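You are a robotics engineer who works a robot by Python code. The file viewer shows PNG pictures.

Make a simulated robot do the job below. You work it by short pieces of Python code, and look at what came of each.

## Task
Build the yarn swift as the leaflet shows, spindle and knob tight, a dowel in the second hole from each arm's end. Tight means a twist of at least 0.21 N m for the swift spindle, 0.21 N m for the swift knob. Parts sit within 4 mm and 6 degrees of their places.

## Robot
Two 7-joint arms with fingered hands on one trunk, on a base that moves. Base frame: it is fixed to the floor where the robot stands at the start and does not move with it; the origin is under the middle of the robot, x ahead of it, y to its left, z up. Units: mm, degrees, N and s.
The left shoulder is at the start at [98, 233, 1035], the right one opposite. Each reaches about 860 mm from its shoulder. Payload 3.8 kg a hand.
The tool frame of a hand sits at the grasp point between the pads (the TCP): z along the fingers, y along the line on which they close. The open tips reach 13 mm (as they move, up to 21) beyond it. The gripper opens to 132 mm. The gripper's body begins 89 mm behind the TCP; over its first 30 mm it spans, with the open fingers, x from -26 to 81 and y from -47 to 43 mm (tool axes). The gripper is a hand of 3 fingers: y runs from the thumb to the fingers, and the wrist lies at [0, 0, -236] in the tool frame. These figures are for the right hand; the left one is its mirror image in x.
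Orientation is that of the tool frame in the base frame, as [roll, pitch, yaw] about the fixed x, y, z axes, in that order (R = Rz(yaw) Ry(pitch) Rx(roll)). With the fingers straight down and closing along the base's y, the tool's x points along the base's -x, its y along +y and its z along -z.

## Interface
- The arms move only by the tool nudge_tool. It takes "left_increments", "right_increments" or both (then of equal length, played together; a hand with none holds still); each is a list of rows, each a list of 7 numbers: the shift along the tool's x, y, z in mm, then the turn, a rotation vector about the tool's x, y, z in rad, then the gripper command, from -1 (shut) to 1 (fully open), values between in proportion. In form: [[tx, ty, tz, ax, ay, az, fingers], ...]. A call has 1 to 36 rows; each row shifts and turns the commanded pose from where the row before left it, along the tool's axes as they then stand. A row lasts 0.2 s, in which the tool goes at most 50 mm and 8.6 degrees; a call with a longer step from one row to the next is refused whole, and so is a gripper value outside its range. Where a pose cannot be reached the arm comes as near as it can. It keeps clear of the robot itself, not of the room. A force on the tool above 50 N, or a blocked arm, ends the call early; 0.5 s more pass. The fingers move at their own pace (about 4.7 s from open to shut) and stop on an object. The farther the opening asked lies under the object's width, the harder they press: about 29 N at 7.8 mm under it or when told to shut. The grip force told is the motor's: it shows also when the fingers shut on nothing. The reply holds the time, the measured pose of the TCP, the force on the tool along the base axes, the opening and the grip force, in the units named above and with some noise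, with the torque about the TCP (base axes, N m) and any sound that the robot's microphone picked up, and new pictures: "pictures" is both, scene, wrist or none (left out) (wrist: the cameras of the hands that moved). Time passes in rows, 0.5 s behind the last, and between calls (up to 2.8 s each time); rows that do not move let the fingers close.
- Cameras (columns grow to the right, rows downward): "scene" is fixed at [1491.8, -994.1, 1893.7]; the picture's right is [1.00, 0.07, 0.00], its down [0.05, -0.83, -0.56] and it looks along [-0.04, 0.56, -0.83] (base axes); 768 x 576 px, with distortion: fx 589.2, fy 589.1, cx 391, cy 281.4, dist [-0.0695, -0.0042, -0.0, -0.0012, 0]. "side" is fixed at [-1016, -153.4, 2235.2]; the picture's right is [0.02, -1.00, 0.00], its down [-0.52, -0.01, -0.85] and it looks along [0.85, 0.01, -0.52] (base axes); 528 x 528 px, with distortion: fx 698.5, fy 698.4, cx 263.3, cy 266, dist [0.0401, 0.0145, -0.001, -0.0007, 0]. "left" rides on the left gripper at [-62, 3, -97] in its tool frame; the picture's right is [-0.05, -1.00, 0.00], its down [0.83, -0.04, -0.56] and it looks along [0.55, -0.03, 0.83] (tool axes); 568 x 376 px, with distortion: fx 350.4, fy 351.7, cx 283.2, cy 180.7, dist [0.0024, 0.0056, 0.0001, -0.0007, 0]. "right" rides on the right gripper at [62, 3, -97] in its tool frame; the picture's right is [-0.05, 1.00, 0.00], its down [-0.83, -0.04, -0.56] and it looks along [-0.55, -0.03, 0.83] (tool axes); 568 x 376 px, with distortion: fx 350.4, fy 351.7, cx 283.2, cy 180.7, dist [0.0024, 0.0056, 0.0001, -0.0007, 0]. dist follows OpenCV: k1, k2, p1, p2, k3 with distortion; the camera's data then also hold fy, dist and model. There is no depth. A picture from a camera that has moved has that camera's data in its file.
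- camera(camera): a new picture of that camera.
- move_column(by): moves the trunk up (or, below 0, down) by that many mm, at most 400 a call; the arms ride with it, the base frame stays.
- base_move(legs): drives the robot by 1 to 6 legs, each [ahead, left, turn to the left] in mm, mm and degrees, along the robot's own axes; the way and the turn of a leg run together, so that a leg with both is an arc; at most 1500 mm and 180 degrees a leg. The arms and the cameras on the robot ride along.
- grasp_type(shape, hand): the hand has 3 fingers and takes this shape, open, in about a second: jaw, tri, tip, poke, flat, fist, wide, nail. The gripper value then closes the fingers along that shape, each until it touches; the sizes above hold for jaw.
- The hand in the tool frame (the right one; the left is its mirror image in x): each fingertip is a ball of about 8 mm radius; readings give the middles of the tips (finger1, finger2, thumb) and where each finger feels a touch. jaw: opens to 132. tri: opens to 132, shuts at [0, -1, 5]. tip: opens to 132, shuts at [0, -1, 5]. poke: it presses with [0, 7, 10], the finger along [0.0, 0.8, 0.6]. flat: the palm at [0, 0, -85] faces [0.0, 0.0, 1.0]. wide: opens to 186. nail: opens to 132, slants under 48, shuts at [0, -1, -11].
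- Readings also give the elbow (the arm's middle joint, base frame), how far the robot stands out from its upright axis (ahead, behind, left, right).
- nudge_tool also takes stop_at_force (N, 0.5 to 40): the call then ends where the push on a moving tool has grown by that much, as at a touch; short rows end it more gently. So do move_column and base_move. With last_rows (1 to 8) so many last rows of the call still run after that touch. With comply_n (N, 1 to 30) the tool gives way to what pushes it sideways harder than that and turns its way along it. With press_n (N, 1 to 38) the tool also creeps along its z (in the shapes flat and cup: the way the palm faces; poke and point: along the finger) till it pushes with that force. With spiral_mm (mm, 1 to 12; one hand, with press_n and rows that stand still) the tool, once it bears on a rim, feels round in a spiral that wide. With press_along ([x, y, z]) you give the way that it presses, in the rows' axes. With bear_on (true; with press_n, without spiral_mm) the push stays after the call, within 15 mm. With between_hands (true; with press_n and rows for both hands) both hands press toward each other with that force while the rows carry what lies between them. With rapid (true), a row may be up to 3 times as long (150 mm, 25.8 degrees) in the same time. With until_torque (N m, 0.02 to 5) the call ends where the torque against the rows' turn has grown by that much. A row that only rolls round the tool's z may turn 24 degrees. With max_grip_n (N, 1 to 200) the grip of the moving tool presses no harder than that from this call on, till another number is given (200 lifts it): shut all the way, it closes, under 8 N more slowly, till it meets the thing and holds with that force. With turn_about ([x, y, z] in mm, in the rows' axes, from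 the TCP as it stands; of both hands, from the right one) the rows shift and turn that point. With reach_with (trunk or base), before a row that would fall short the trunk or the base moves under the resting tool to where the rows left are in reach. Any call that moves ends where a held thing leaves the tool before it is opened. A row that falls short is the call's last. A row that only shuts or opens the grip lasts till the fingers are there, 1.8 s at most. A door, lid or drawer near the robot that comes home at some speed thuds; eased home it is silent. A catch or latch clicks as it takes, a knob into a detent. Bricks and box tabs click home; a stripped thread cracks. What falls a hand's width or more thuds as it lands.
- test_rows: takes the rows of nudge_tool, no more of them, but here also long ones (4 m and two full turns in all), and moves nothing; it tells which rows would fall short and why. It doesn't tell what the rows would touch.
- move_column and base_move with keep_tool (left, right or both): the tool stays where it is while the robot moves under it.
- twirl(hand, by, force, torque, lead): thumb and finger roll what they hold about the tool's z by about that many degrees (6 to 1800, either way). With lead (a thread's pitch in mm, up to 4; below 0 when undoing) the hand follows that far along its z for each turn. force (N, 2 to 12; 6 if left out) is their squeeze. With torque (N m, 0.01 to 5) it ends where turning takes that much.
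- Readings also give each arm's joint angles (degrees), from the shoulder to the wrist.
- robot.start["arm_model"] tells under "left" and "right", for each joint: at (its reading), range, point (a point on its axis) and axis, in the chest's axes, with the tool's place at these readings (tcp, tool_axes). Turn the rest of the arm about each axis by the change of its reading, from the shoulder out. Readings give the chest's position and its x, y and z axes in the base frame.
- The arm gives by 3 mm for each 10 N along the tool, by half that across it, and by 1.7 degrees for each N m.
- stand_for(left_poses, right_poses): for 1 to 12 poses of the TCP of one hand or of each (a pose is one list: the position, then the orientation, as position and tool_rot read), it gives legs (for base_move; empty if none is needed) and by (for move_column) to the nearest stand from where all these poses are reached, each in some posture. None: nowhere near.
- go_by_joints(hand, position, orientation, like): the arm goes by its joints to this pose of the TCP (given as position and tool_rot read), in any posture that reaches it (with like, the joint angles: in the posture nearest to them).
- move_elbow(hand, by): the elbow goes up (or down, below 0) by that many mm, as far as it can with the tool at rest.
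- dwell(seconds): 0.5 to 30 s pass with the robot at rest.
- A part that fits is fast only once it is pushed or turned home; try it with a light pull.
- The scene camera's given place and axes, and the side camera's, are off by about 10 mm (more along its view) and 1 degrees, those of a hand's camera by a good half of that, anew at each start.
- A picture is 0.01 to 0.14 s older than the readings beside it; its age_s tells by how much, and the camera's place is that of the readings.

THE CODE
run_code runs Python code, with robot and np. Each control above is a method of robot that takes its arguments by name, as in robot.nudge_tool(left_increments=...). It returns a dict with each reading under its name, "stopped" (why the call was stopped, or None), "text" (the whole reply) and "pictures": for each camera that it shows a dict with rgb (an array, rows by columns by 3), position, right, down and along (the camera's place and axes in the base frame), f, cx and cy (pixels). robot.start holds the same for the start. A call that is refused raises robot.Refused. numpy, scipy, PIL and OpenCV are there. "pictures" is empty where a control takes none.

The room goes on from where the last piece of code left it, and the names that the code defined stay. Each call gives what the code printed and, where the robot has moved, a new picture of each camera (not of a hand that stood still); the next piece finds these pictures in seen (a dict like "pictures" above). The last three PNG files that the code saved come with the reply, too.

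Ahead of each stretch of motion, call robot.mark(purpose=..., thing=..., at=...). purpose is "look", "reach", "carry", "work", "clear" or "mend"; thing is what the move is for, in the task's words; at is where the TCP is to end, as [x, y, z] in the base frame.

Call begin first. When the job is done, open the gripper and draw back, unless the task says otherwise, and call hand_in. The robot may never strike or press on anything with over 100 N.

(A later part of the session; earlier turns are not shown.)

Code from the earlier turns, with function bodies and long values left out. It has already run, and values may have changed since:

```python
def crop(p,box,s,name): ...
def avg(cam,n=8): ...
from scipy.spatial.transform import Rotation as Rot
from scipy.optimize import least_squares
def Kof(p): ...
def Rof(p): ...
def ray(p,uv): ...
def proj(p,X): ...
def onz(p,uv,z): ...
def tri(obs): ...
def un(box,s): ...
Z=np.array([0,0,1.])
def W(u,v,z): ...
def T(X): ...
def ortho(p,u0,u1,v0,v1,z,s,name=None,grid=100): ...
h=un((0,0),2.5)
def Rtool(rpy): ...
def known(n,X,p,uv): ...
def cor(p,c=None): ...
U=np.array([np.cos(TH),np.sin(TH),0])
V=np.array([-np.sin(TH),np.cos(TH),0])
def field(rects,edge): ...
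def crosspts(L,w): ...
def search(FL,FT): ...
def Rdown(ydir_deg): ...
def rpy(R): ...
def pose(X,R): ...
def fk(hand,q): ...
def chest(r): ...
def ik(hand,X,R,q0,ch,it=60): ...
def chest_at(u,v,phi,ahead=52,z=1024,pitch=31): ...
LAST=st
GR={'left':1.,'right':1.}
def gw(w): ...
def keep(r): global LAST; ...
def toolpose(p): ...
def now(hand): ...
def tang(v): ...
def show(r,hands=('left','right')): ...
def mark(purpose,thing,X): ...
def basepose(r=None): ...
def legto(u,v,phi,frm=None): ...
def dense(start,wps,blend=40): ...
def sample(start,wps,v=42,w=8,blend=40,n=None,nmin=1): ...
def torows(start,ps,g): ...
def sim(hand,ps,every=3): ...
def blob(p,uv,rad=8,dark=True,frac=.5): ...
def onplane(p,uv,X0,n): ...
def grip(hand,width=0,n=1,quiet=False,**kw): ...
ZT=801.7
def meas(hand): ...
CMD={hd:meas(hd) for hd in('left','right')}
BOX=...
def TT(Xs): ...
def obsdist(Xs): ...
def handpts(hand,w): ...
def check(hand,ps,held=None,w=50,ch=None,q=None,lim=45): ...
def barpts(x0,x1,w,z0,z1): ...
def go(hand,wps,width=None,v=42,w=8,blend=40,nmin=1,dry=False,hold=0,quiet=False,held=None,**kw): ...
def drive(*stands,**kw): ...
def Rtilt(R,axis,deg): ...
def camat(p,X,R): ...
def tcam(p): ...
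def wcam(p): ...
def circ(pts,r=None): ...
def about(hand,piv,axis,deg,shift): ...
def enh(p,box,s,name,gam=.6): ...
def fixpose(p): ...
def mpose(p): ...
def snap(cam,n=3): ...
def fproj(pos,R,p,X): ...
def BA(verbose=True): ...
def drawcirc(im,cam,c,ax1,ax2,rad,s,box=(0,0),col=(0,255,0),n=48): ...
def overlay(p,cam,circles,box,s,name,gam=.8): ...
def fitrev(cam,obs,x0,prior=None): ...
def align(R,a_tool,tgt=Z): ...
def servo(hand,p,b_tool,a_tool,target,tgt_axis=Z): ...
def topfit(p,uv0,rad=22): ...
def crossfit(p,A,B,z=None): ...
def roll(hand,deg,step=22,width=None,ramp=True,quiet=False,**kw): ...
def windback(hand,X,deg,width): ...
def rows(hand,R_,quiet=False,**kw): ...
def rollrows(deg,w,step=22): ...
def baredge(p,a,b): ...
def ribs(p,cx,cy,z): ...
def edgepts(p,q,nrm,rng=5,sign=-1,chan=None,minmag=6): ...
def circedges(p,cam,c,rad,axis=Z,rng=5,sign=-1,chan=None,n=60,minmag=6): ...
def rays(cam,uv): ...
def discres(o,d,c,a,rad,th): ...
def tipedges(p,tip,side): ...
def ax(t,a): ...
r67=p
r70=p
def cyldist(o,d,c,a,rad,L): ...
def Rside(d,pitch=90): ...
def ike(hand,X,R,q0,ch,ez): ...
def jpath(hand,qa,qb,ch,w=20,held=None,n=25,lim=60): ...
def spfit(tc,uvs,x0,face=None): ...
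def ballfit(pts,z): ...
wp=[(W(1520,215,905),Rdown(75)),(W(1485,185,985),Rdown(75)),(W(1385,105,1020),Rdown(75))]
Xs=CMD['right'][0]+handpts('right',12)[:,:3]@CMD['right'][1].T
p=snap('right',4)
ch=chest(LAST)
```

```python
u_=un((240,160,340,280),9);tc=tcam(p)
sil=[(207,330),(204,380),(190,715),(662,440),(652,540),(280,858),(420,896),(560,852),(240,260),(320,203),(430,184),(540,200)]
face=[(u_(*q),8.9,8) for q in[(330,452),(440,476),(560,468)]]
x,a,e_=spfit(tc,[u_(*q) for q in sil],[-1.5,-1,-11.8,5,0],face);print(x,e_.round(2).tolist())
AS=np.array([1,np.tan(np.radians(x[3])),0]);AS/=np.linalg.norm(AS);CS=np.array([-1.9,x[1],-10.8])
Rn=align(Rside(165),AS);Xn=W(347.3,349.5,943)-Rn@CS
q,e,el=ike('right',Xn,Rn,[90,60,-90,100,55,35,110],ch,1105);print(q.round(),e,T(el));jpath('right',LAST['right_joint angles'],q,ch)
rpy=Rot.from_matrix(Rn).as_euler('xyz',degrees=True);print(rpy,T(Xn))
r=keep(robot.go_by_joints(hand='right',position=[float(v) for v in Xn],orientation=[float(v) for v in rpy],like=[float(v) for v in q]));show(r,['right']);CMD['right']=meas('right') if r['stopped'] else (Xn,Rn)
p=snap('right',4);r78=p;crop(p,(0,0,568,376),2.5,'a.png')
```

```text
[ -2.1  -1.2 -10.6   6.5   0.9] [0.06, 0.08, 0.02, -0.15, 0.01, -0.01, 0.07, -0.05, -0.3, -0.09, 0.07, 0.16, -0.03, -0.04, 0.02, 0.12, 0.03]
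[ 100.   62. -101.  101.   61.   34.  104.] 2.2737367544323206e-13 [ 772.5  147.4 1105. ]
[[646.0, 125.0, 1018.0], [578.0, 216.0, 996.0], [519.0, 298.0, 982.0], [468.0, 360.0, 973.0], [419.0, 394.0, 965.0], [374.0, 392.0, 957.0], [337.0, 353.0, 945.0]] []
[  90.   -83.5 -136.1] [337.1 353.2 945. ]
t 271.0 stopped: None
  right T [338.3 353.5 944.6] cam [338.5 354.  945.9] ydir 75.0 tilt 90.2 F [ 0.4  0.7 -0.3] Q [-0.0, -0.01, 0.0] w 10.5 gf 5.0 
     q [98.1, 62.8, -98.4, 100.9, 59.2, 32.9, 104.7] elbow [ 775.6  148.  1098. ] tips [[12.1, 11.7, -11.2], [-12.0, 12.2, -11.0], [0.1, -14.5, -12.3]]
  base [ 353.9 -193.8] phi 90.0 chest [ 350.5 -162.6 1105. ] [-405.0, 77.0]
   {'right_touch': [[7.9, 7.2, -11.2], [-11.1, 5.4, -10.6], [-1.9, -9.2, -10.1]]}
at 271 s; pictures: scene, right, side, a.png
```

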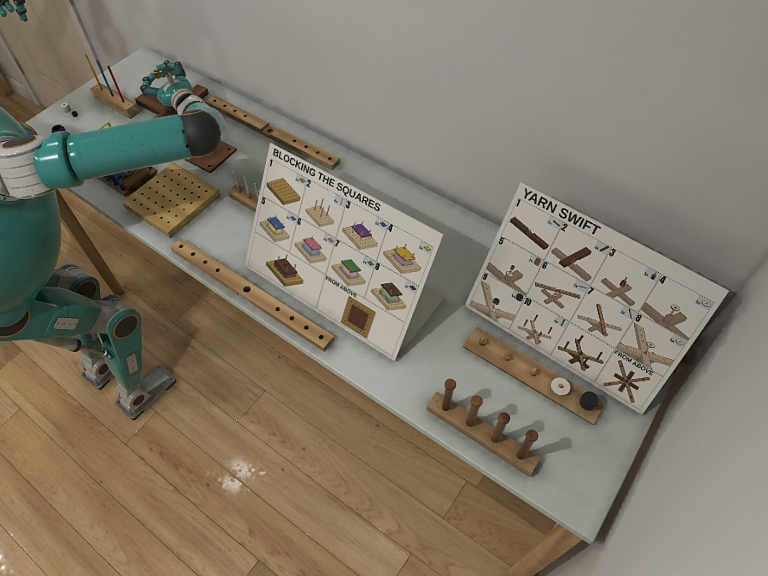

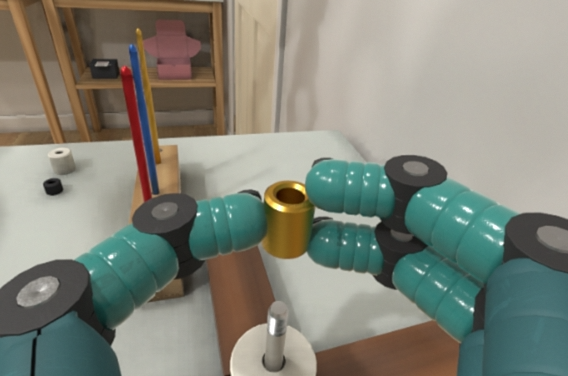

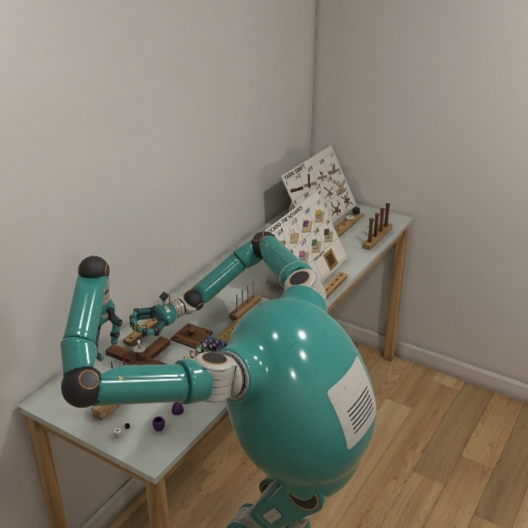

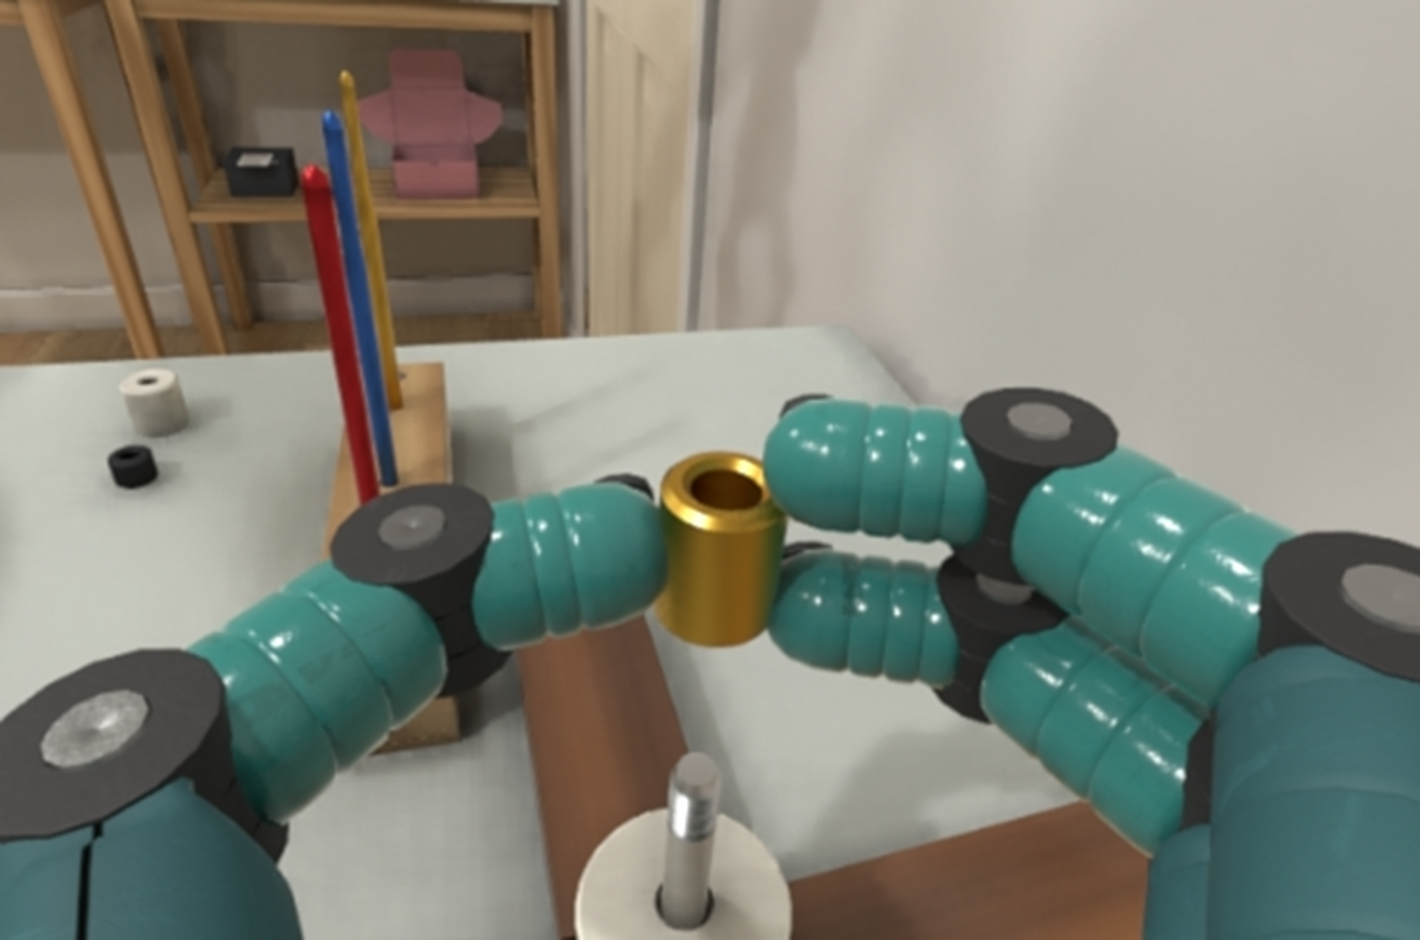

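```python
crop(p,(240,160,340,280),9,'a.png');crop(p,(225,290,325,376),10,'b.png')
cam=cor(p);X,R=toolpose(p)
for z in (898,899.3,900.7): S=onz(cam,h(696,769),z);print(z,T(S),R.T@(S-X))
print(T(onz(cor(r70),un((100,80,468,330),3.8)(731,815),ZT+99)))
print(tri([(cor(r67),un((220,80,360,260),6)(406,198)),(cor(r70),un((100,80,468,330),3.8)(731,815)),(cam,h(696,769))]))
```

```text
898 [348.  350.2 898. ] [-46.8  -6.3 -10.4]
899.3 [349.  349.9 899.3] [-45.5  -6.2 -11.4]
900.7 [350.  349.5 900.7] [-44.1  -6.1 -12.4]
[347.  349.1 900.7]
(array([765.7, 288.5, 898.8]), [0.5, 1.1, 0.8])
at 271 s; pictures: a.png, b.png
```

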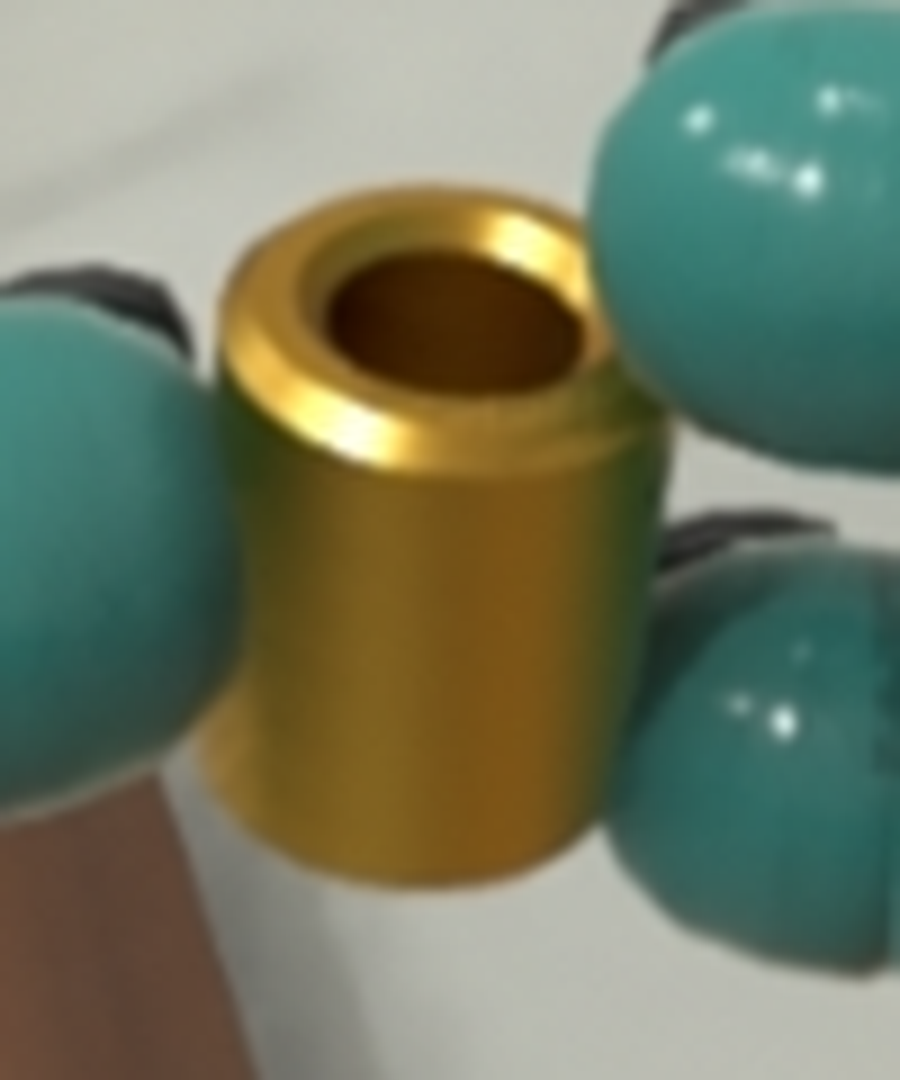

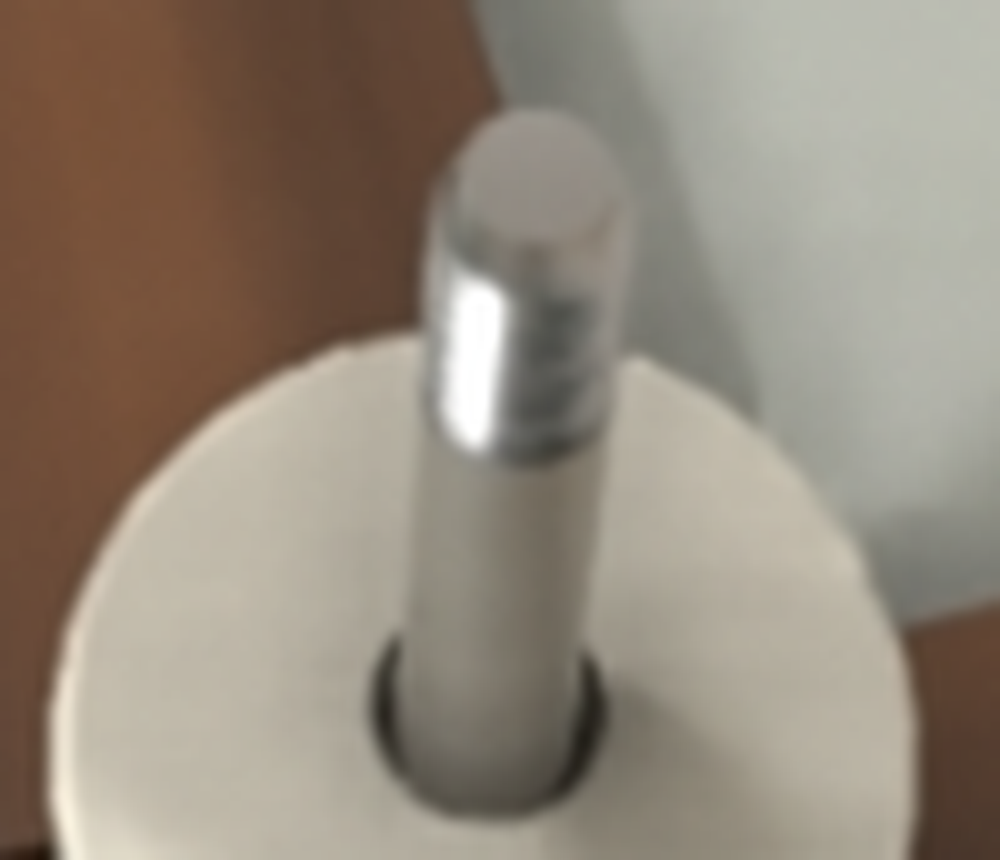

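```python
u_=un((240,160,340,280),9);tc=tcam(p)
sil=[(217,330),(214,380),(670,440),(660,540),(215,795),(290,858),(420,893),(560,850),(248,260),(330,203),(440,183),(550,203)]
face=[(u_(*q),8.9,8) for q in[(270,420),(350,458),(460,476),(580,464)]]
x,a,e_=spfit(tc,[u_(*q) for q in sil],[-1.5,-1,-11.5,5,0],face);print(x,abs(e_).max())
o=np.array(tc['position']);CS=o+(x[:3]-o)*(-11.3-o[2])/(x[2]-o[2]);AS=np.array([1,np.tan(np.radians(x[3])),0]);AS/=np.linalg.norm(AS)
ST=onz(cam,un((225,290,325,376),10)(538,173),899.3);print(CS,R.T@(ST-X))
Xn,Rn=servo('right',p,CS-10*AS,AS,ST+5*Z);print(T(Xn))
r=go('right',[(Xn,Rn)],v=10)
p=snap('right',4);r79=p;crop(p,(225,170,335,350),6,'a.png')
```

```text
[ -2.3  -1.  -10.3   7.    0.6] 0.2810815652875115
[ -1.5  -1.  -11.3] [-45.5  -6.1 -11.2]
[336.8 353.2 915.7]
t 272.3 stopped: None
  right T [336.3 351.6 914.1] cam [337.9 352.3 915.6] ydir 75.0 tilt 89.9 F [-0.1 -0.3 -0.5] Q [-0.03, 0.01, -0.01] w 10.5 gf 4.8 
     q [95.1, 60.4, -98.5, 98.1, 58.1, 34.4, 103.0] elbow [ 768.2  147.8 1076. ] tips [[12.1, 11.7, -11.2], [-12.0, 12.2, -11.0], [0.1, -14.5, -12.3]]
  base [ 353.9 -193.8] phi 90.0 chest [ 350.5 -162.6 1105. ] [-405.0, 77.0]
   {'right_touch': [[7.6, 7.3, -10.9], [-11.8, 6.8, -11.1], [-0.2, -8.5, -10.4]], "right joints allow a turn about the tool's z of": [80.0, -360.0]}
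   target [336.8 353.2 915.7] meas [337.1 352.  914.8]
at 272 s; pictures: scene, right, side, a.png
```

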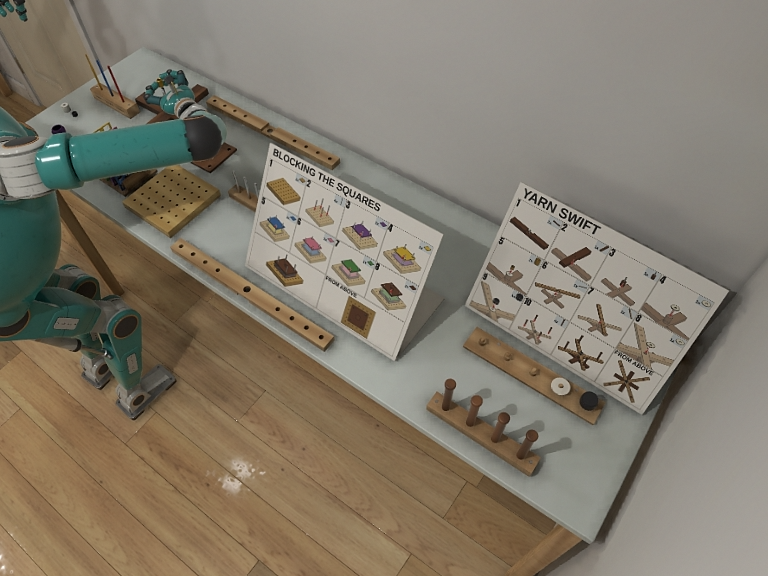

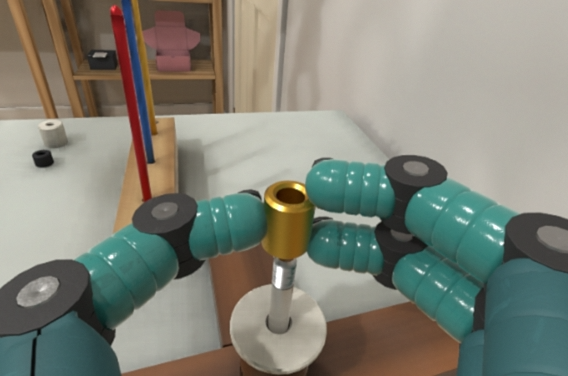

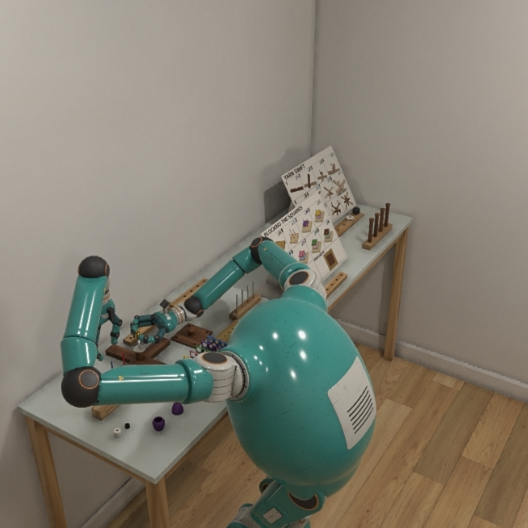

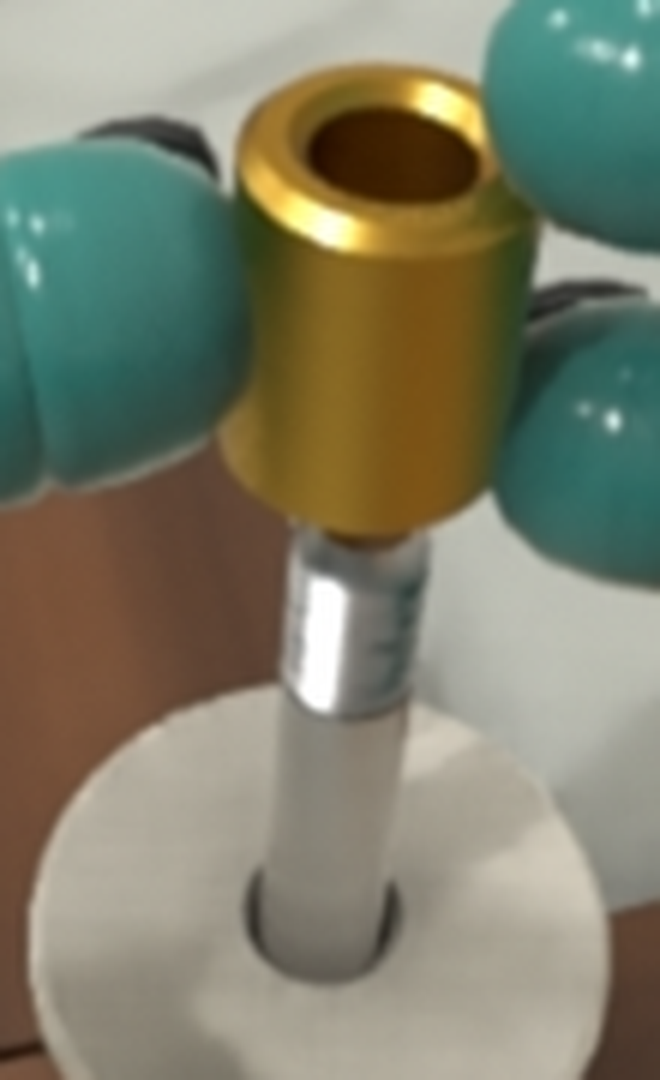

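```python
u_=un((225,170,335,350),6);cam=cor(p);X,R=toolpose(p)
S3=onz(cam,u_(359,549),899.3)+3.05*R[:,2];print('stud in tool',R.T@(S3-X),'spacer bottom',CS-10*AS)
dl=S3-(X+R@(CS-10*AS));print(R.T@dl)
dh=dl*[1,1,0]
Xc,Rc=CMD['right']
if np.linalg.norm(dh)<1.5:
    r=go('right',[(Xc+dh-1.5*Z,Rc),(Xc+dh-20*Z,Rc)],v=2.2,blend=1,stop_at_force=2)
    p=snap('right',4);r80=p;crop(p,(225,170,335,350),6,'a.png')
```

```text
stud in tool [-15.4  -2.5 -12.9] spacer bottom [-11.4  -2.2 -11.3]
[-4.  -0.3 -1.6]
at 272 s; pictures: none, as the robot has not moved
```

```python
print(T(toolpose(r78)[0]),T(toolpose(r79)[0]))
res={}
for nm,pp,top,ring in(('78',r78,un((225,290,325,376),10)(533,240),un((225,290,325,376),10)(512,468)),('79',r79,u_(356,549),u_(338,718))):
    cm=cor(pp);Xp,Rp=toolpose(pp);fw=Rp[:,2]*[1,1,0]
    c=np.r_[ST[:2],862.]
    for it in range(2):
        E=circedges(pp,cm,c,18.9,rng=4,n=120,minmag=8);o=np.array(cm['position']);D=np.array([ray(cm,q)[1] for q in E])
        s=least_squares(lambda x:discres(o,D,x,Z,18.9,1.8),c,loss='cauchy',f_scale=.08);c=s.x
    t_=onz(cm,top,c[2]+37.8)+3.05*fw;g_=onz(cm,ring,c[2]+25)+4*fw
    print(nm,len(E),'washer',T(c),np.median(abs(s.fun)).round(3),'rel',T(c)-T(Xp),'top',Rp.T@(t_-Xp),'top-washer',T(t_)-T(c),'ring-washer',T(g_)-T(c))
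```

```text
[338.4 353.8 945.2] [337.1 352.  914.8]
78 62 washer [350.5 349.5 863.5] 0.047 rel [ 12.1  -4.3 -81.7] top [-43.5  -6.1 -12.5] top-washer [-0.4 -0.  37.8] ring-washer [-0.3 -0.1 25. ]
79 96 washer [350.2 348.1 861.7] 0.04 rel [ 13.1  -3.8 -53.1] top [-15.2  -2.6 -13.1] top-washer [-0.6 -0.4 37.8] ring-washer [-0.6 -0.4 25. ]
at 272 s; pictures: none, as the robot has not moved
```

```python
dh=(R@np.array([0,0.2,-1.3]))*[1,1,0]
r=go('right',[(Xc+dh-1.2*Z,Rc),(Xc+dh-20*Z,Rc)],v=2.2,blend=1,stop_at_force=2)
p=snap('right',4);r80=p;crop(p,(225,170,335,350),6,'a.png')
```

```text
t 274.7 stopped: None
  right T [337.1 352.8 894.5] cam [339.3 352.5 895.3] ydir 74.9 tilt 89.8 F [ 0.4 -0.3  0.2] Q [-0.0, 0.02, -0.01] w 10.5 gf 4.8 
     q [93.1, 58.8, -98.9, 95.6, 57.0, 36.0, 102.6] elbow [ 764.5  148.6 1066.8] tips [[12.1, 11.7, -11.2], [-12.0, 12.2, -11.0], [0.1, -14.5, -12.3]]
  base [ 353.9 -193.8] phi 90.0 chest [ 350.5 -162.6 1105. ] [-405.0, 77.0]
   {'right_touch': [[7.8, 6.9, -10.5], [-10.2, 6.6, -10.6], [-0.5, -8.7, -10.2]], "right joints allow a turn about the tool's z of": [80.0, -360.0]}
   target [338.1 353.1 895.7] meas [338.2 352.7 894.9]
at 275 s; pictures: scene, right, side, a.png
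```

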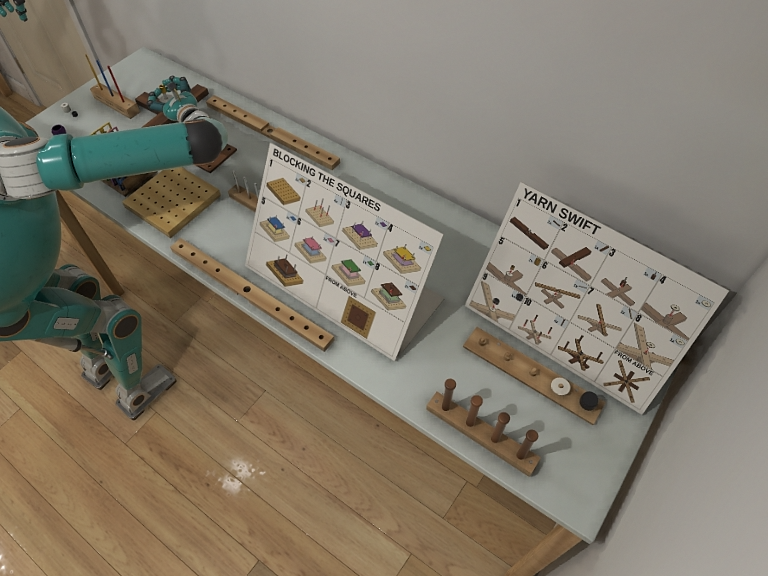

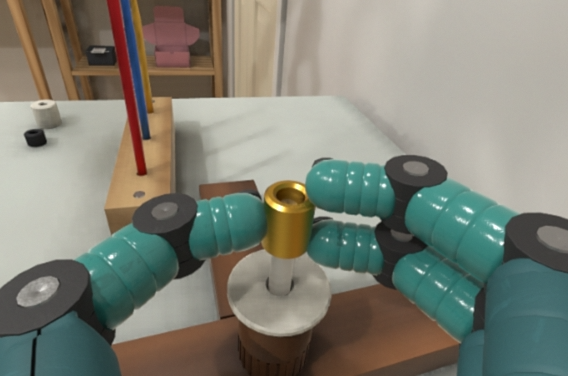

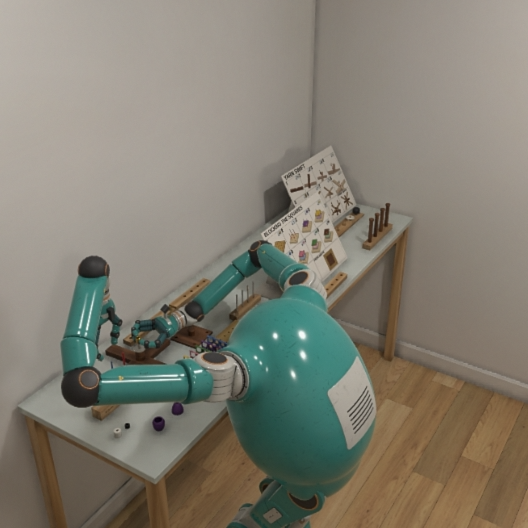

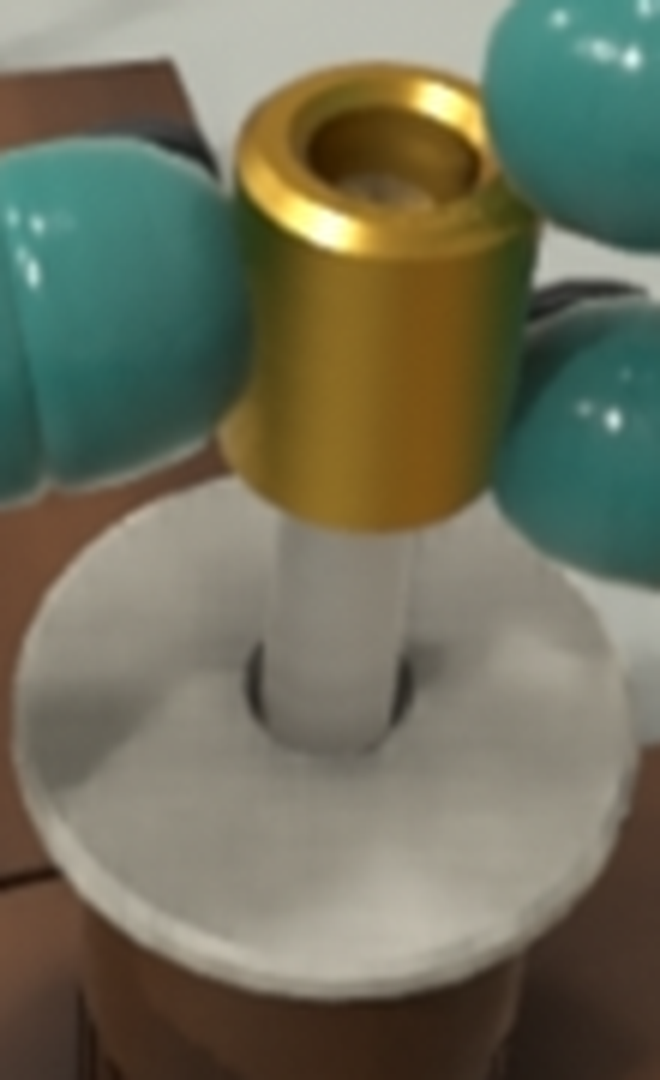

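```python
Xc,Rc=CMD['right'];dz=Rc.T@(-Z)
r=rows('right',[[*(dz*2.3),0,0,0,0]]*3,stop_at_force=2,quiet=True);print(r['stopped'])
mark('clear','spacer',W(400,350,960))
r=grip('right',30)
p=snap('right',4);r81=p;crop(p,(205,150,365,350),5,'a.png')
```

```text
None
t 277.0 stopped: None
  right T [338.8 353.4 889.5] cam [338.5 352.7 888. ] ydir 75.0 tilt 89.8 F [ 0.3 -0.2  0.3] Q [-0.03, 0.03, 0.01] w 27.6 gf 0.0 
     q [92.4, 58.2, -98.9, 94.7, 56.8, 36.5, 102.3] elbow [ 763.1  146.7 1060.7] tips [[11.8, 22.3, -10.0], [-11.3, 22.4, -10.9], [0.0, -23.8, -12.5]]
  base [ 353.9 -193.8] phi 90.0 chest [ 350.5 -162.6 1105. ] [-405.0, 77.0]
   {'left_mean force': [0.09, 0.17, 0.01], 'right_mean force': [0.0, -0.01, -0.25], "right joints allow a turn about the tool's z of": [80.0, -360.0]}
at 277 s; pictures: scene, right, side, a.png
```

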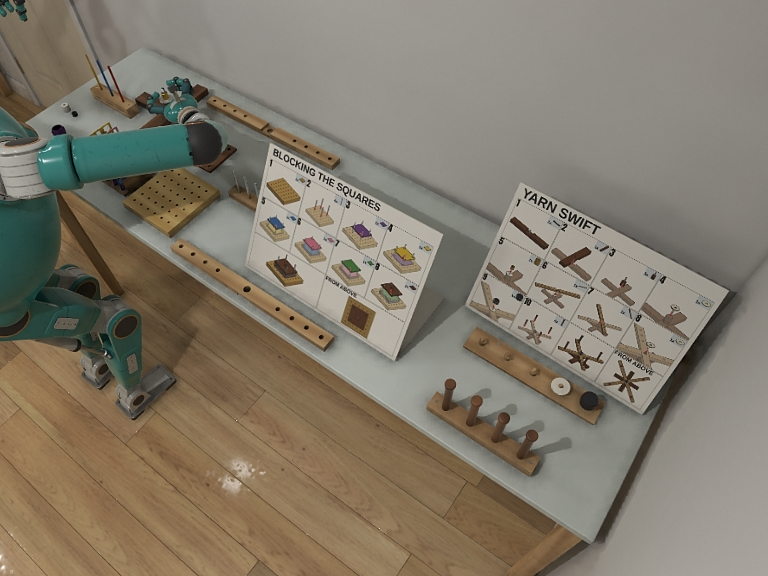

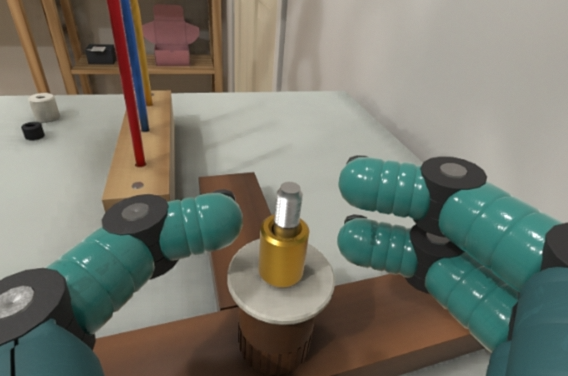

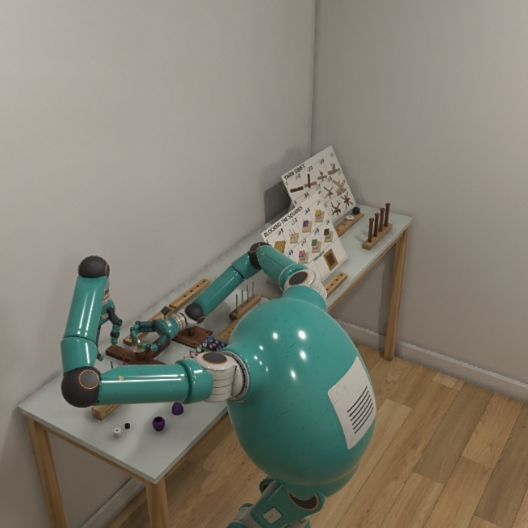

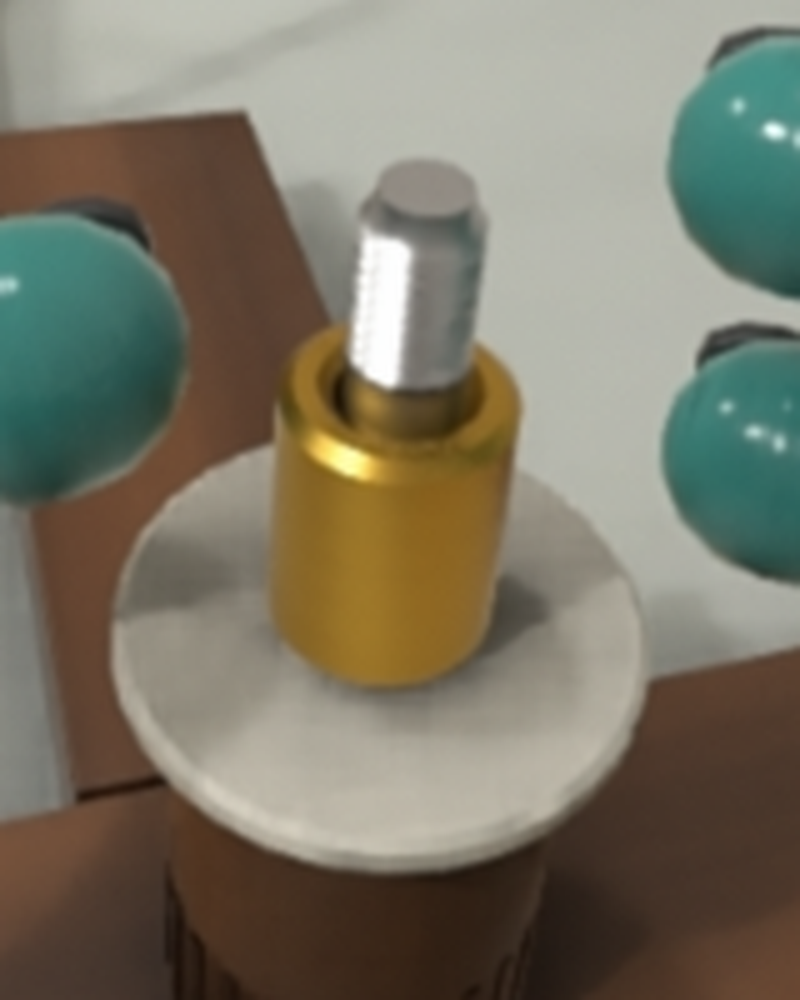

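```python
r=keep(robot.grasp_type(shape='jaw',hand='right'));GR['right']=1;print(r['stopped'])
Xc,Rc=CMD['right']
r=go('right',[(Xc+75*Z+20*U,Rc)],width=50,v=25,max_grip_n=200)
ch=chest(LAST)
BOX['hub']=(327,367,329,369,0,100)
Xn=W(672,440,915);Rn=Rdown(90.6)
q,e,el=ike('right',Xn,Rn,[100,50,-80,50,85,-85,30],ch,1150);print(q.round(),e,T(el));jpath('right',LAST['right_joint angles'],q,ch,w=100)
check('right',sample((Xn,Rn),[(W(672,456,818),Rn)],10,3),w=50,q=q)
```

```text
None
t 279.4 stopped: None
  right T [357.9 352.3 964.2] cam [359.2 353.6 963.6] ydir 74.8 tilt 89.8 F [-0.1  0.1  0.7] Q [-0.02, 0.03, 0.02] w 58.4 gf 7.7 
     q [100.5, 66.6, -99.7, 102.6, 56.7, 33.6, 108.6] elbow [ 789.5  134.6 1115.2] tips [[12.2, 34.8, 4.5], [-12.4, 33.6, 4.5], [0.4, -40.7, 3.7]]
  base [ 353.9 -193.8] phi 90.0 chest [ 350.8 -163.5 1105. ] [-405.0, 77.0]
   {"right joints allow a turn about the tool's z of": [70.0, -360.0]}
   target [358.1 353.1 963.8] meas [358.6 353.  963.9]
[108.  62. -79.  61.  98. -89.  22.] 2.2737367544323206e-13 [ 759.5  154.1 1150. ]
[[358.0, 353.0, 963.0], [399.0, 449.0, 931.0], [465.0, 515.0, 909.0], [538.0, 544.0, 894.0], [603.0, 535.0, 888.0], [648.0, 497.0, 893.0], [672.0, 440.0, 915.0]] [((-12, 10), ('hand', 'wall')), ((11, 3), ('hand', 'hub'))]
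ikerr 0.1 q [100.  56. -81.  53.  97. -80.  18.] elbow [ 739.3  168.3 1100.6] [((26, 11), ('hand', 'wall'))]
at 280 s; pictures: scene, right, side
```

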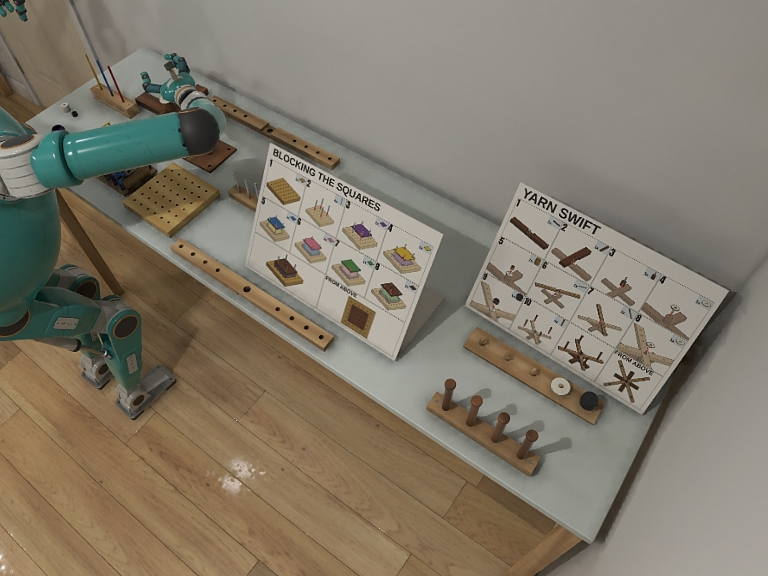

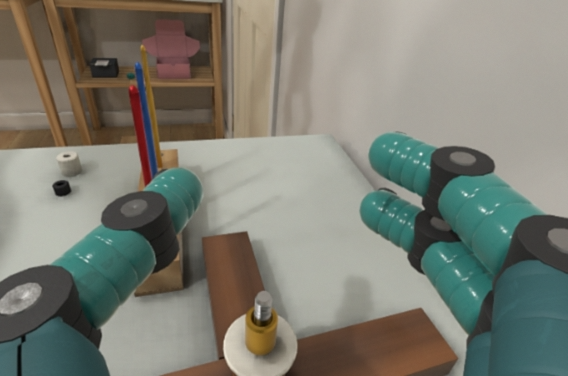

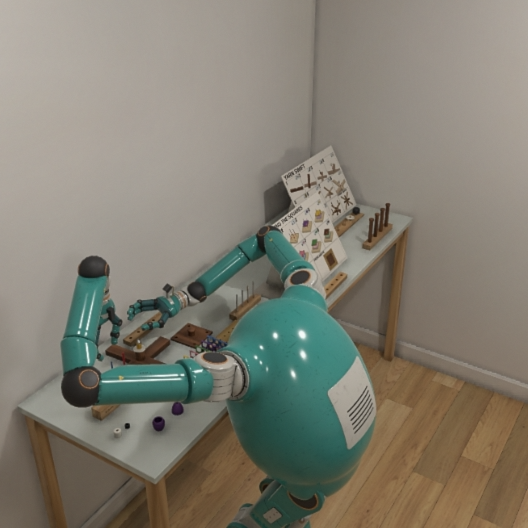

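```python
for X_ in (W(660,360,960),W(650,320,970)):
    q,e,el=ike('right',X_,Rn,[100,50,-80,50,85,-85,30],ch,1170);print(q.round(),e,T(el));jpath('right',LAST['right_joint angles'],q,ch,w=55,lim=90)
go('right',[(W(672,440,915),Rn)],dry=True)
```

```text
[107.  76. -72.  87. 100. -94.  36.] 2.2737367544323206e-13 [ 814.4  105.3 1170. ]
[[358.0, 353.0, 963.0], [395.0, 428.0, 942.0], [452.0, 475.0, 926.0], [515.0, 488.0, 916.0], [574.0, 469.0, 915.0], [622.0, 423.0, 929.0], [660.0, 360.0, 960.0]] [((18, 12), ('hand', 'wall')), ((28, 3), ('hand', 'hub'))]
[104.  80. -67.  98. 101. -96.  43.] 1.5347723092418164e-12 [ 832.    85.6 1170. ]
[[358.0, 353.0, 963.0], [391.0, 419.0, 946.0], [443.0, 457.0, 931.0], [501.0, 462.0, 922.0], [556.0, 436.0, 923.0], [606.0, 386.0, 938.0], [650.0, 320.0, 970.0]] [((31, 4), ('hand', 'hub')), ((43, 11), ('hand', 'wall'))]
ikerr 30.6 q [ 131.   49. -147.   46.  -23.   75.  172.] elbow [ 681.9  174.5 1220. ] [((40, 31), ('hand', 'wall')), ((43, 31), ('arm', 'wall')), ((45, 3), ('hand', 'hub'))]
13 right hand would fall short: row 9, 10, 11, 12 (row 9: joint 3, 7 at its end (1 is at the shoulder); short by 24.0 mm and 7.0 degrees; another posture of the arm reaches the last pose; with reach_with the robot looks for a place from which the rows are in reach)
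at 280 s; pictures: scene, side
```

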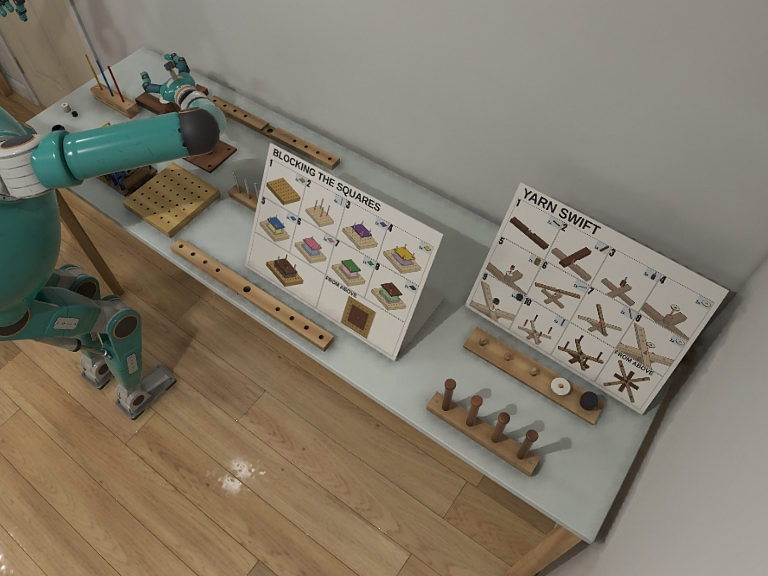

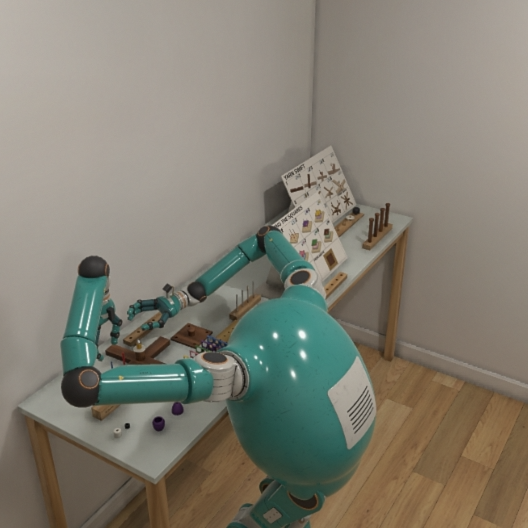

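```python
mark('reach','lower swift arm',W(672,456,818))
X_=W(648,305,980);q,e,el=ike('right',X_,Rn,[100,50,-80,50,85,-85,30],ch,1185);jpath('right',LAST['right_joint angles'],q,ch,w=55,lim=90)
rpy=Rot.from_matrix(Rn).as_euler('xyz',degrees=True)
r=keep(robot.go_by_joints(hand='right',position=[float(v) for v in X_],orientation=[float(v) for v in rpy],like=[float(v) for v in q]));show(r,['right']);CMD['right']=meas('right') if r['stopped'] else (X_,Rn)
r82=snap('right',2)
if not r['stopped']:
    r=go('right',[(W(670,440,925),Rn),(W(672,455,875),Rn)],width=50,blend=35)
    p=snap('right',4);r83=p;crop(p,(0,0,568,376),2.5,'a.png')
```

```text
[[358.0, 353.0, 963.0], [392.0, 417.0, 948.0], [443.0, 451.0, 936.0], [500.0, 454.0, 928.0], [555.0, 425.0, 930.0], [604.0, 373.0, 947.0], [648.0, 305.0, 980.0]] [((33, 3), ('hand', 'hub')), ((50, 11), ('hand', 'wall'))]
t 283.3 stopped: None
  right T [648.3 305.3 979.1] cam [648.8 305.4 979.7] ydir 90.6 tilt 0.2 F [-0.1  0.3  0. ] Q [-0.02, -0.02, 0.01] w 50.7 gf 0.1 
     q [109.9, 83.0, -72.3, 101.6, 103.8, -94.5, 44.1] elbow [ 832.9   74.8 1188. ] tips [[12.3, 32.5, 4.2], [-11.2, 32.8, 5.1], [0.6, -34.2, 3.9]]
  base [ 353.9 -193.8] phi 90.0 chest [ 349.4 -162.3 1104.4] [-405.0, 77.0]
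t 285.1 stopped: None
  right T [670.6 455.4 875.1] cam [670.6 456.3 875.3] ydir 90.8 tilt 0.1 F [0.1 0.5 0.4] Q [0.01, -0.03, 0.0] w 50.7 gf 0.0 
     q [102.8, 57.9, -74.2, 55.2, 93.5, -88.2, 19.6] elbow [ 745.6  165.2 1118.6] tips [[12.3, 32.5, 4.2], [-11.2, 32.8, 5.1], [0.6, -34.2, 3.9]]
  base [ 353.9 -193.8] phi 90.0 chest [ 349.4 -162.4 1104.4] [-405.0, 77.0]
   {"right joints allow a turn about the tool's z of": [150.0, -190.0]}
   target [672. 455. 875.] meas [670.6 455.9 875.2]
at 285 s; pictures: scene, right, side, a.png
```

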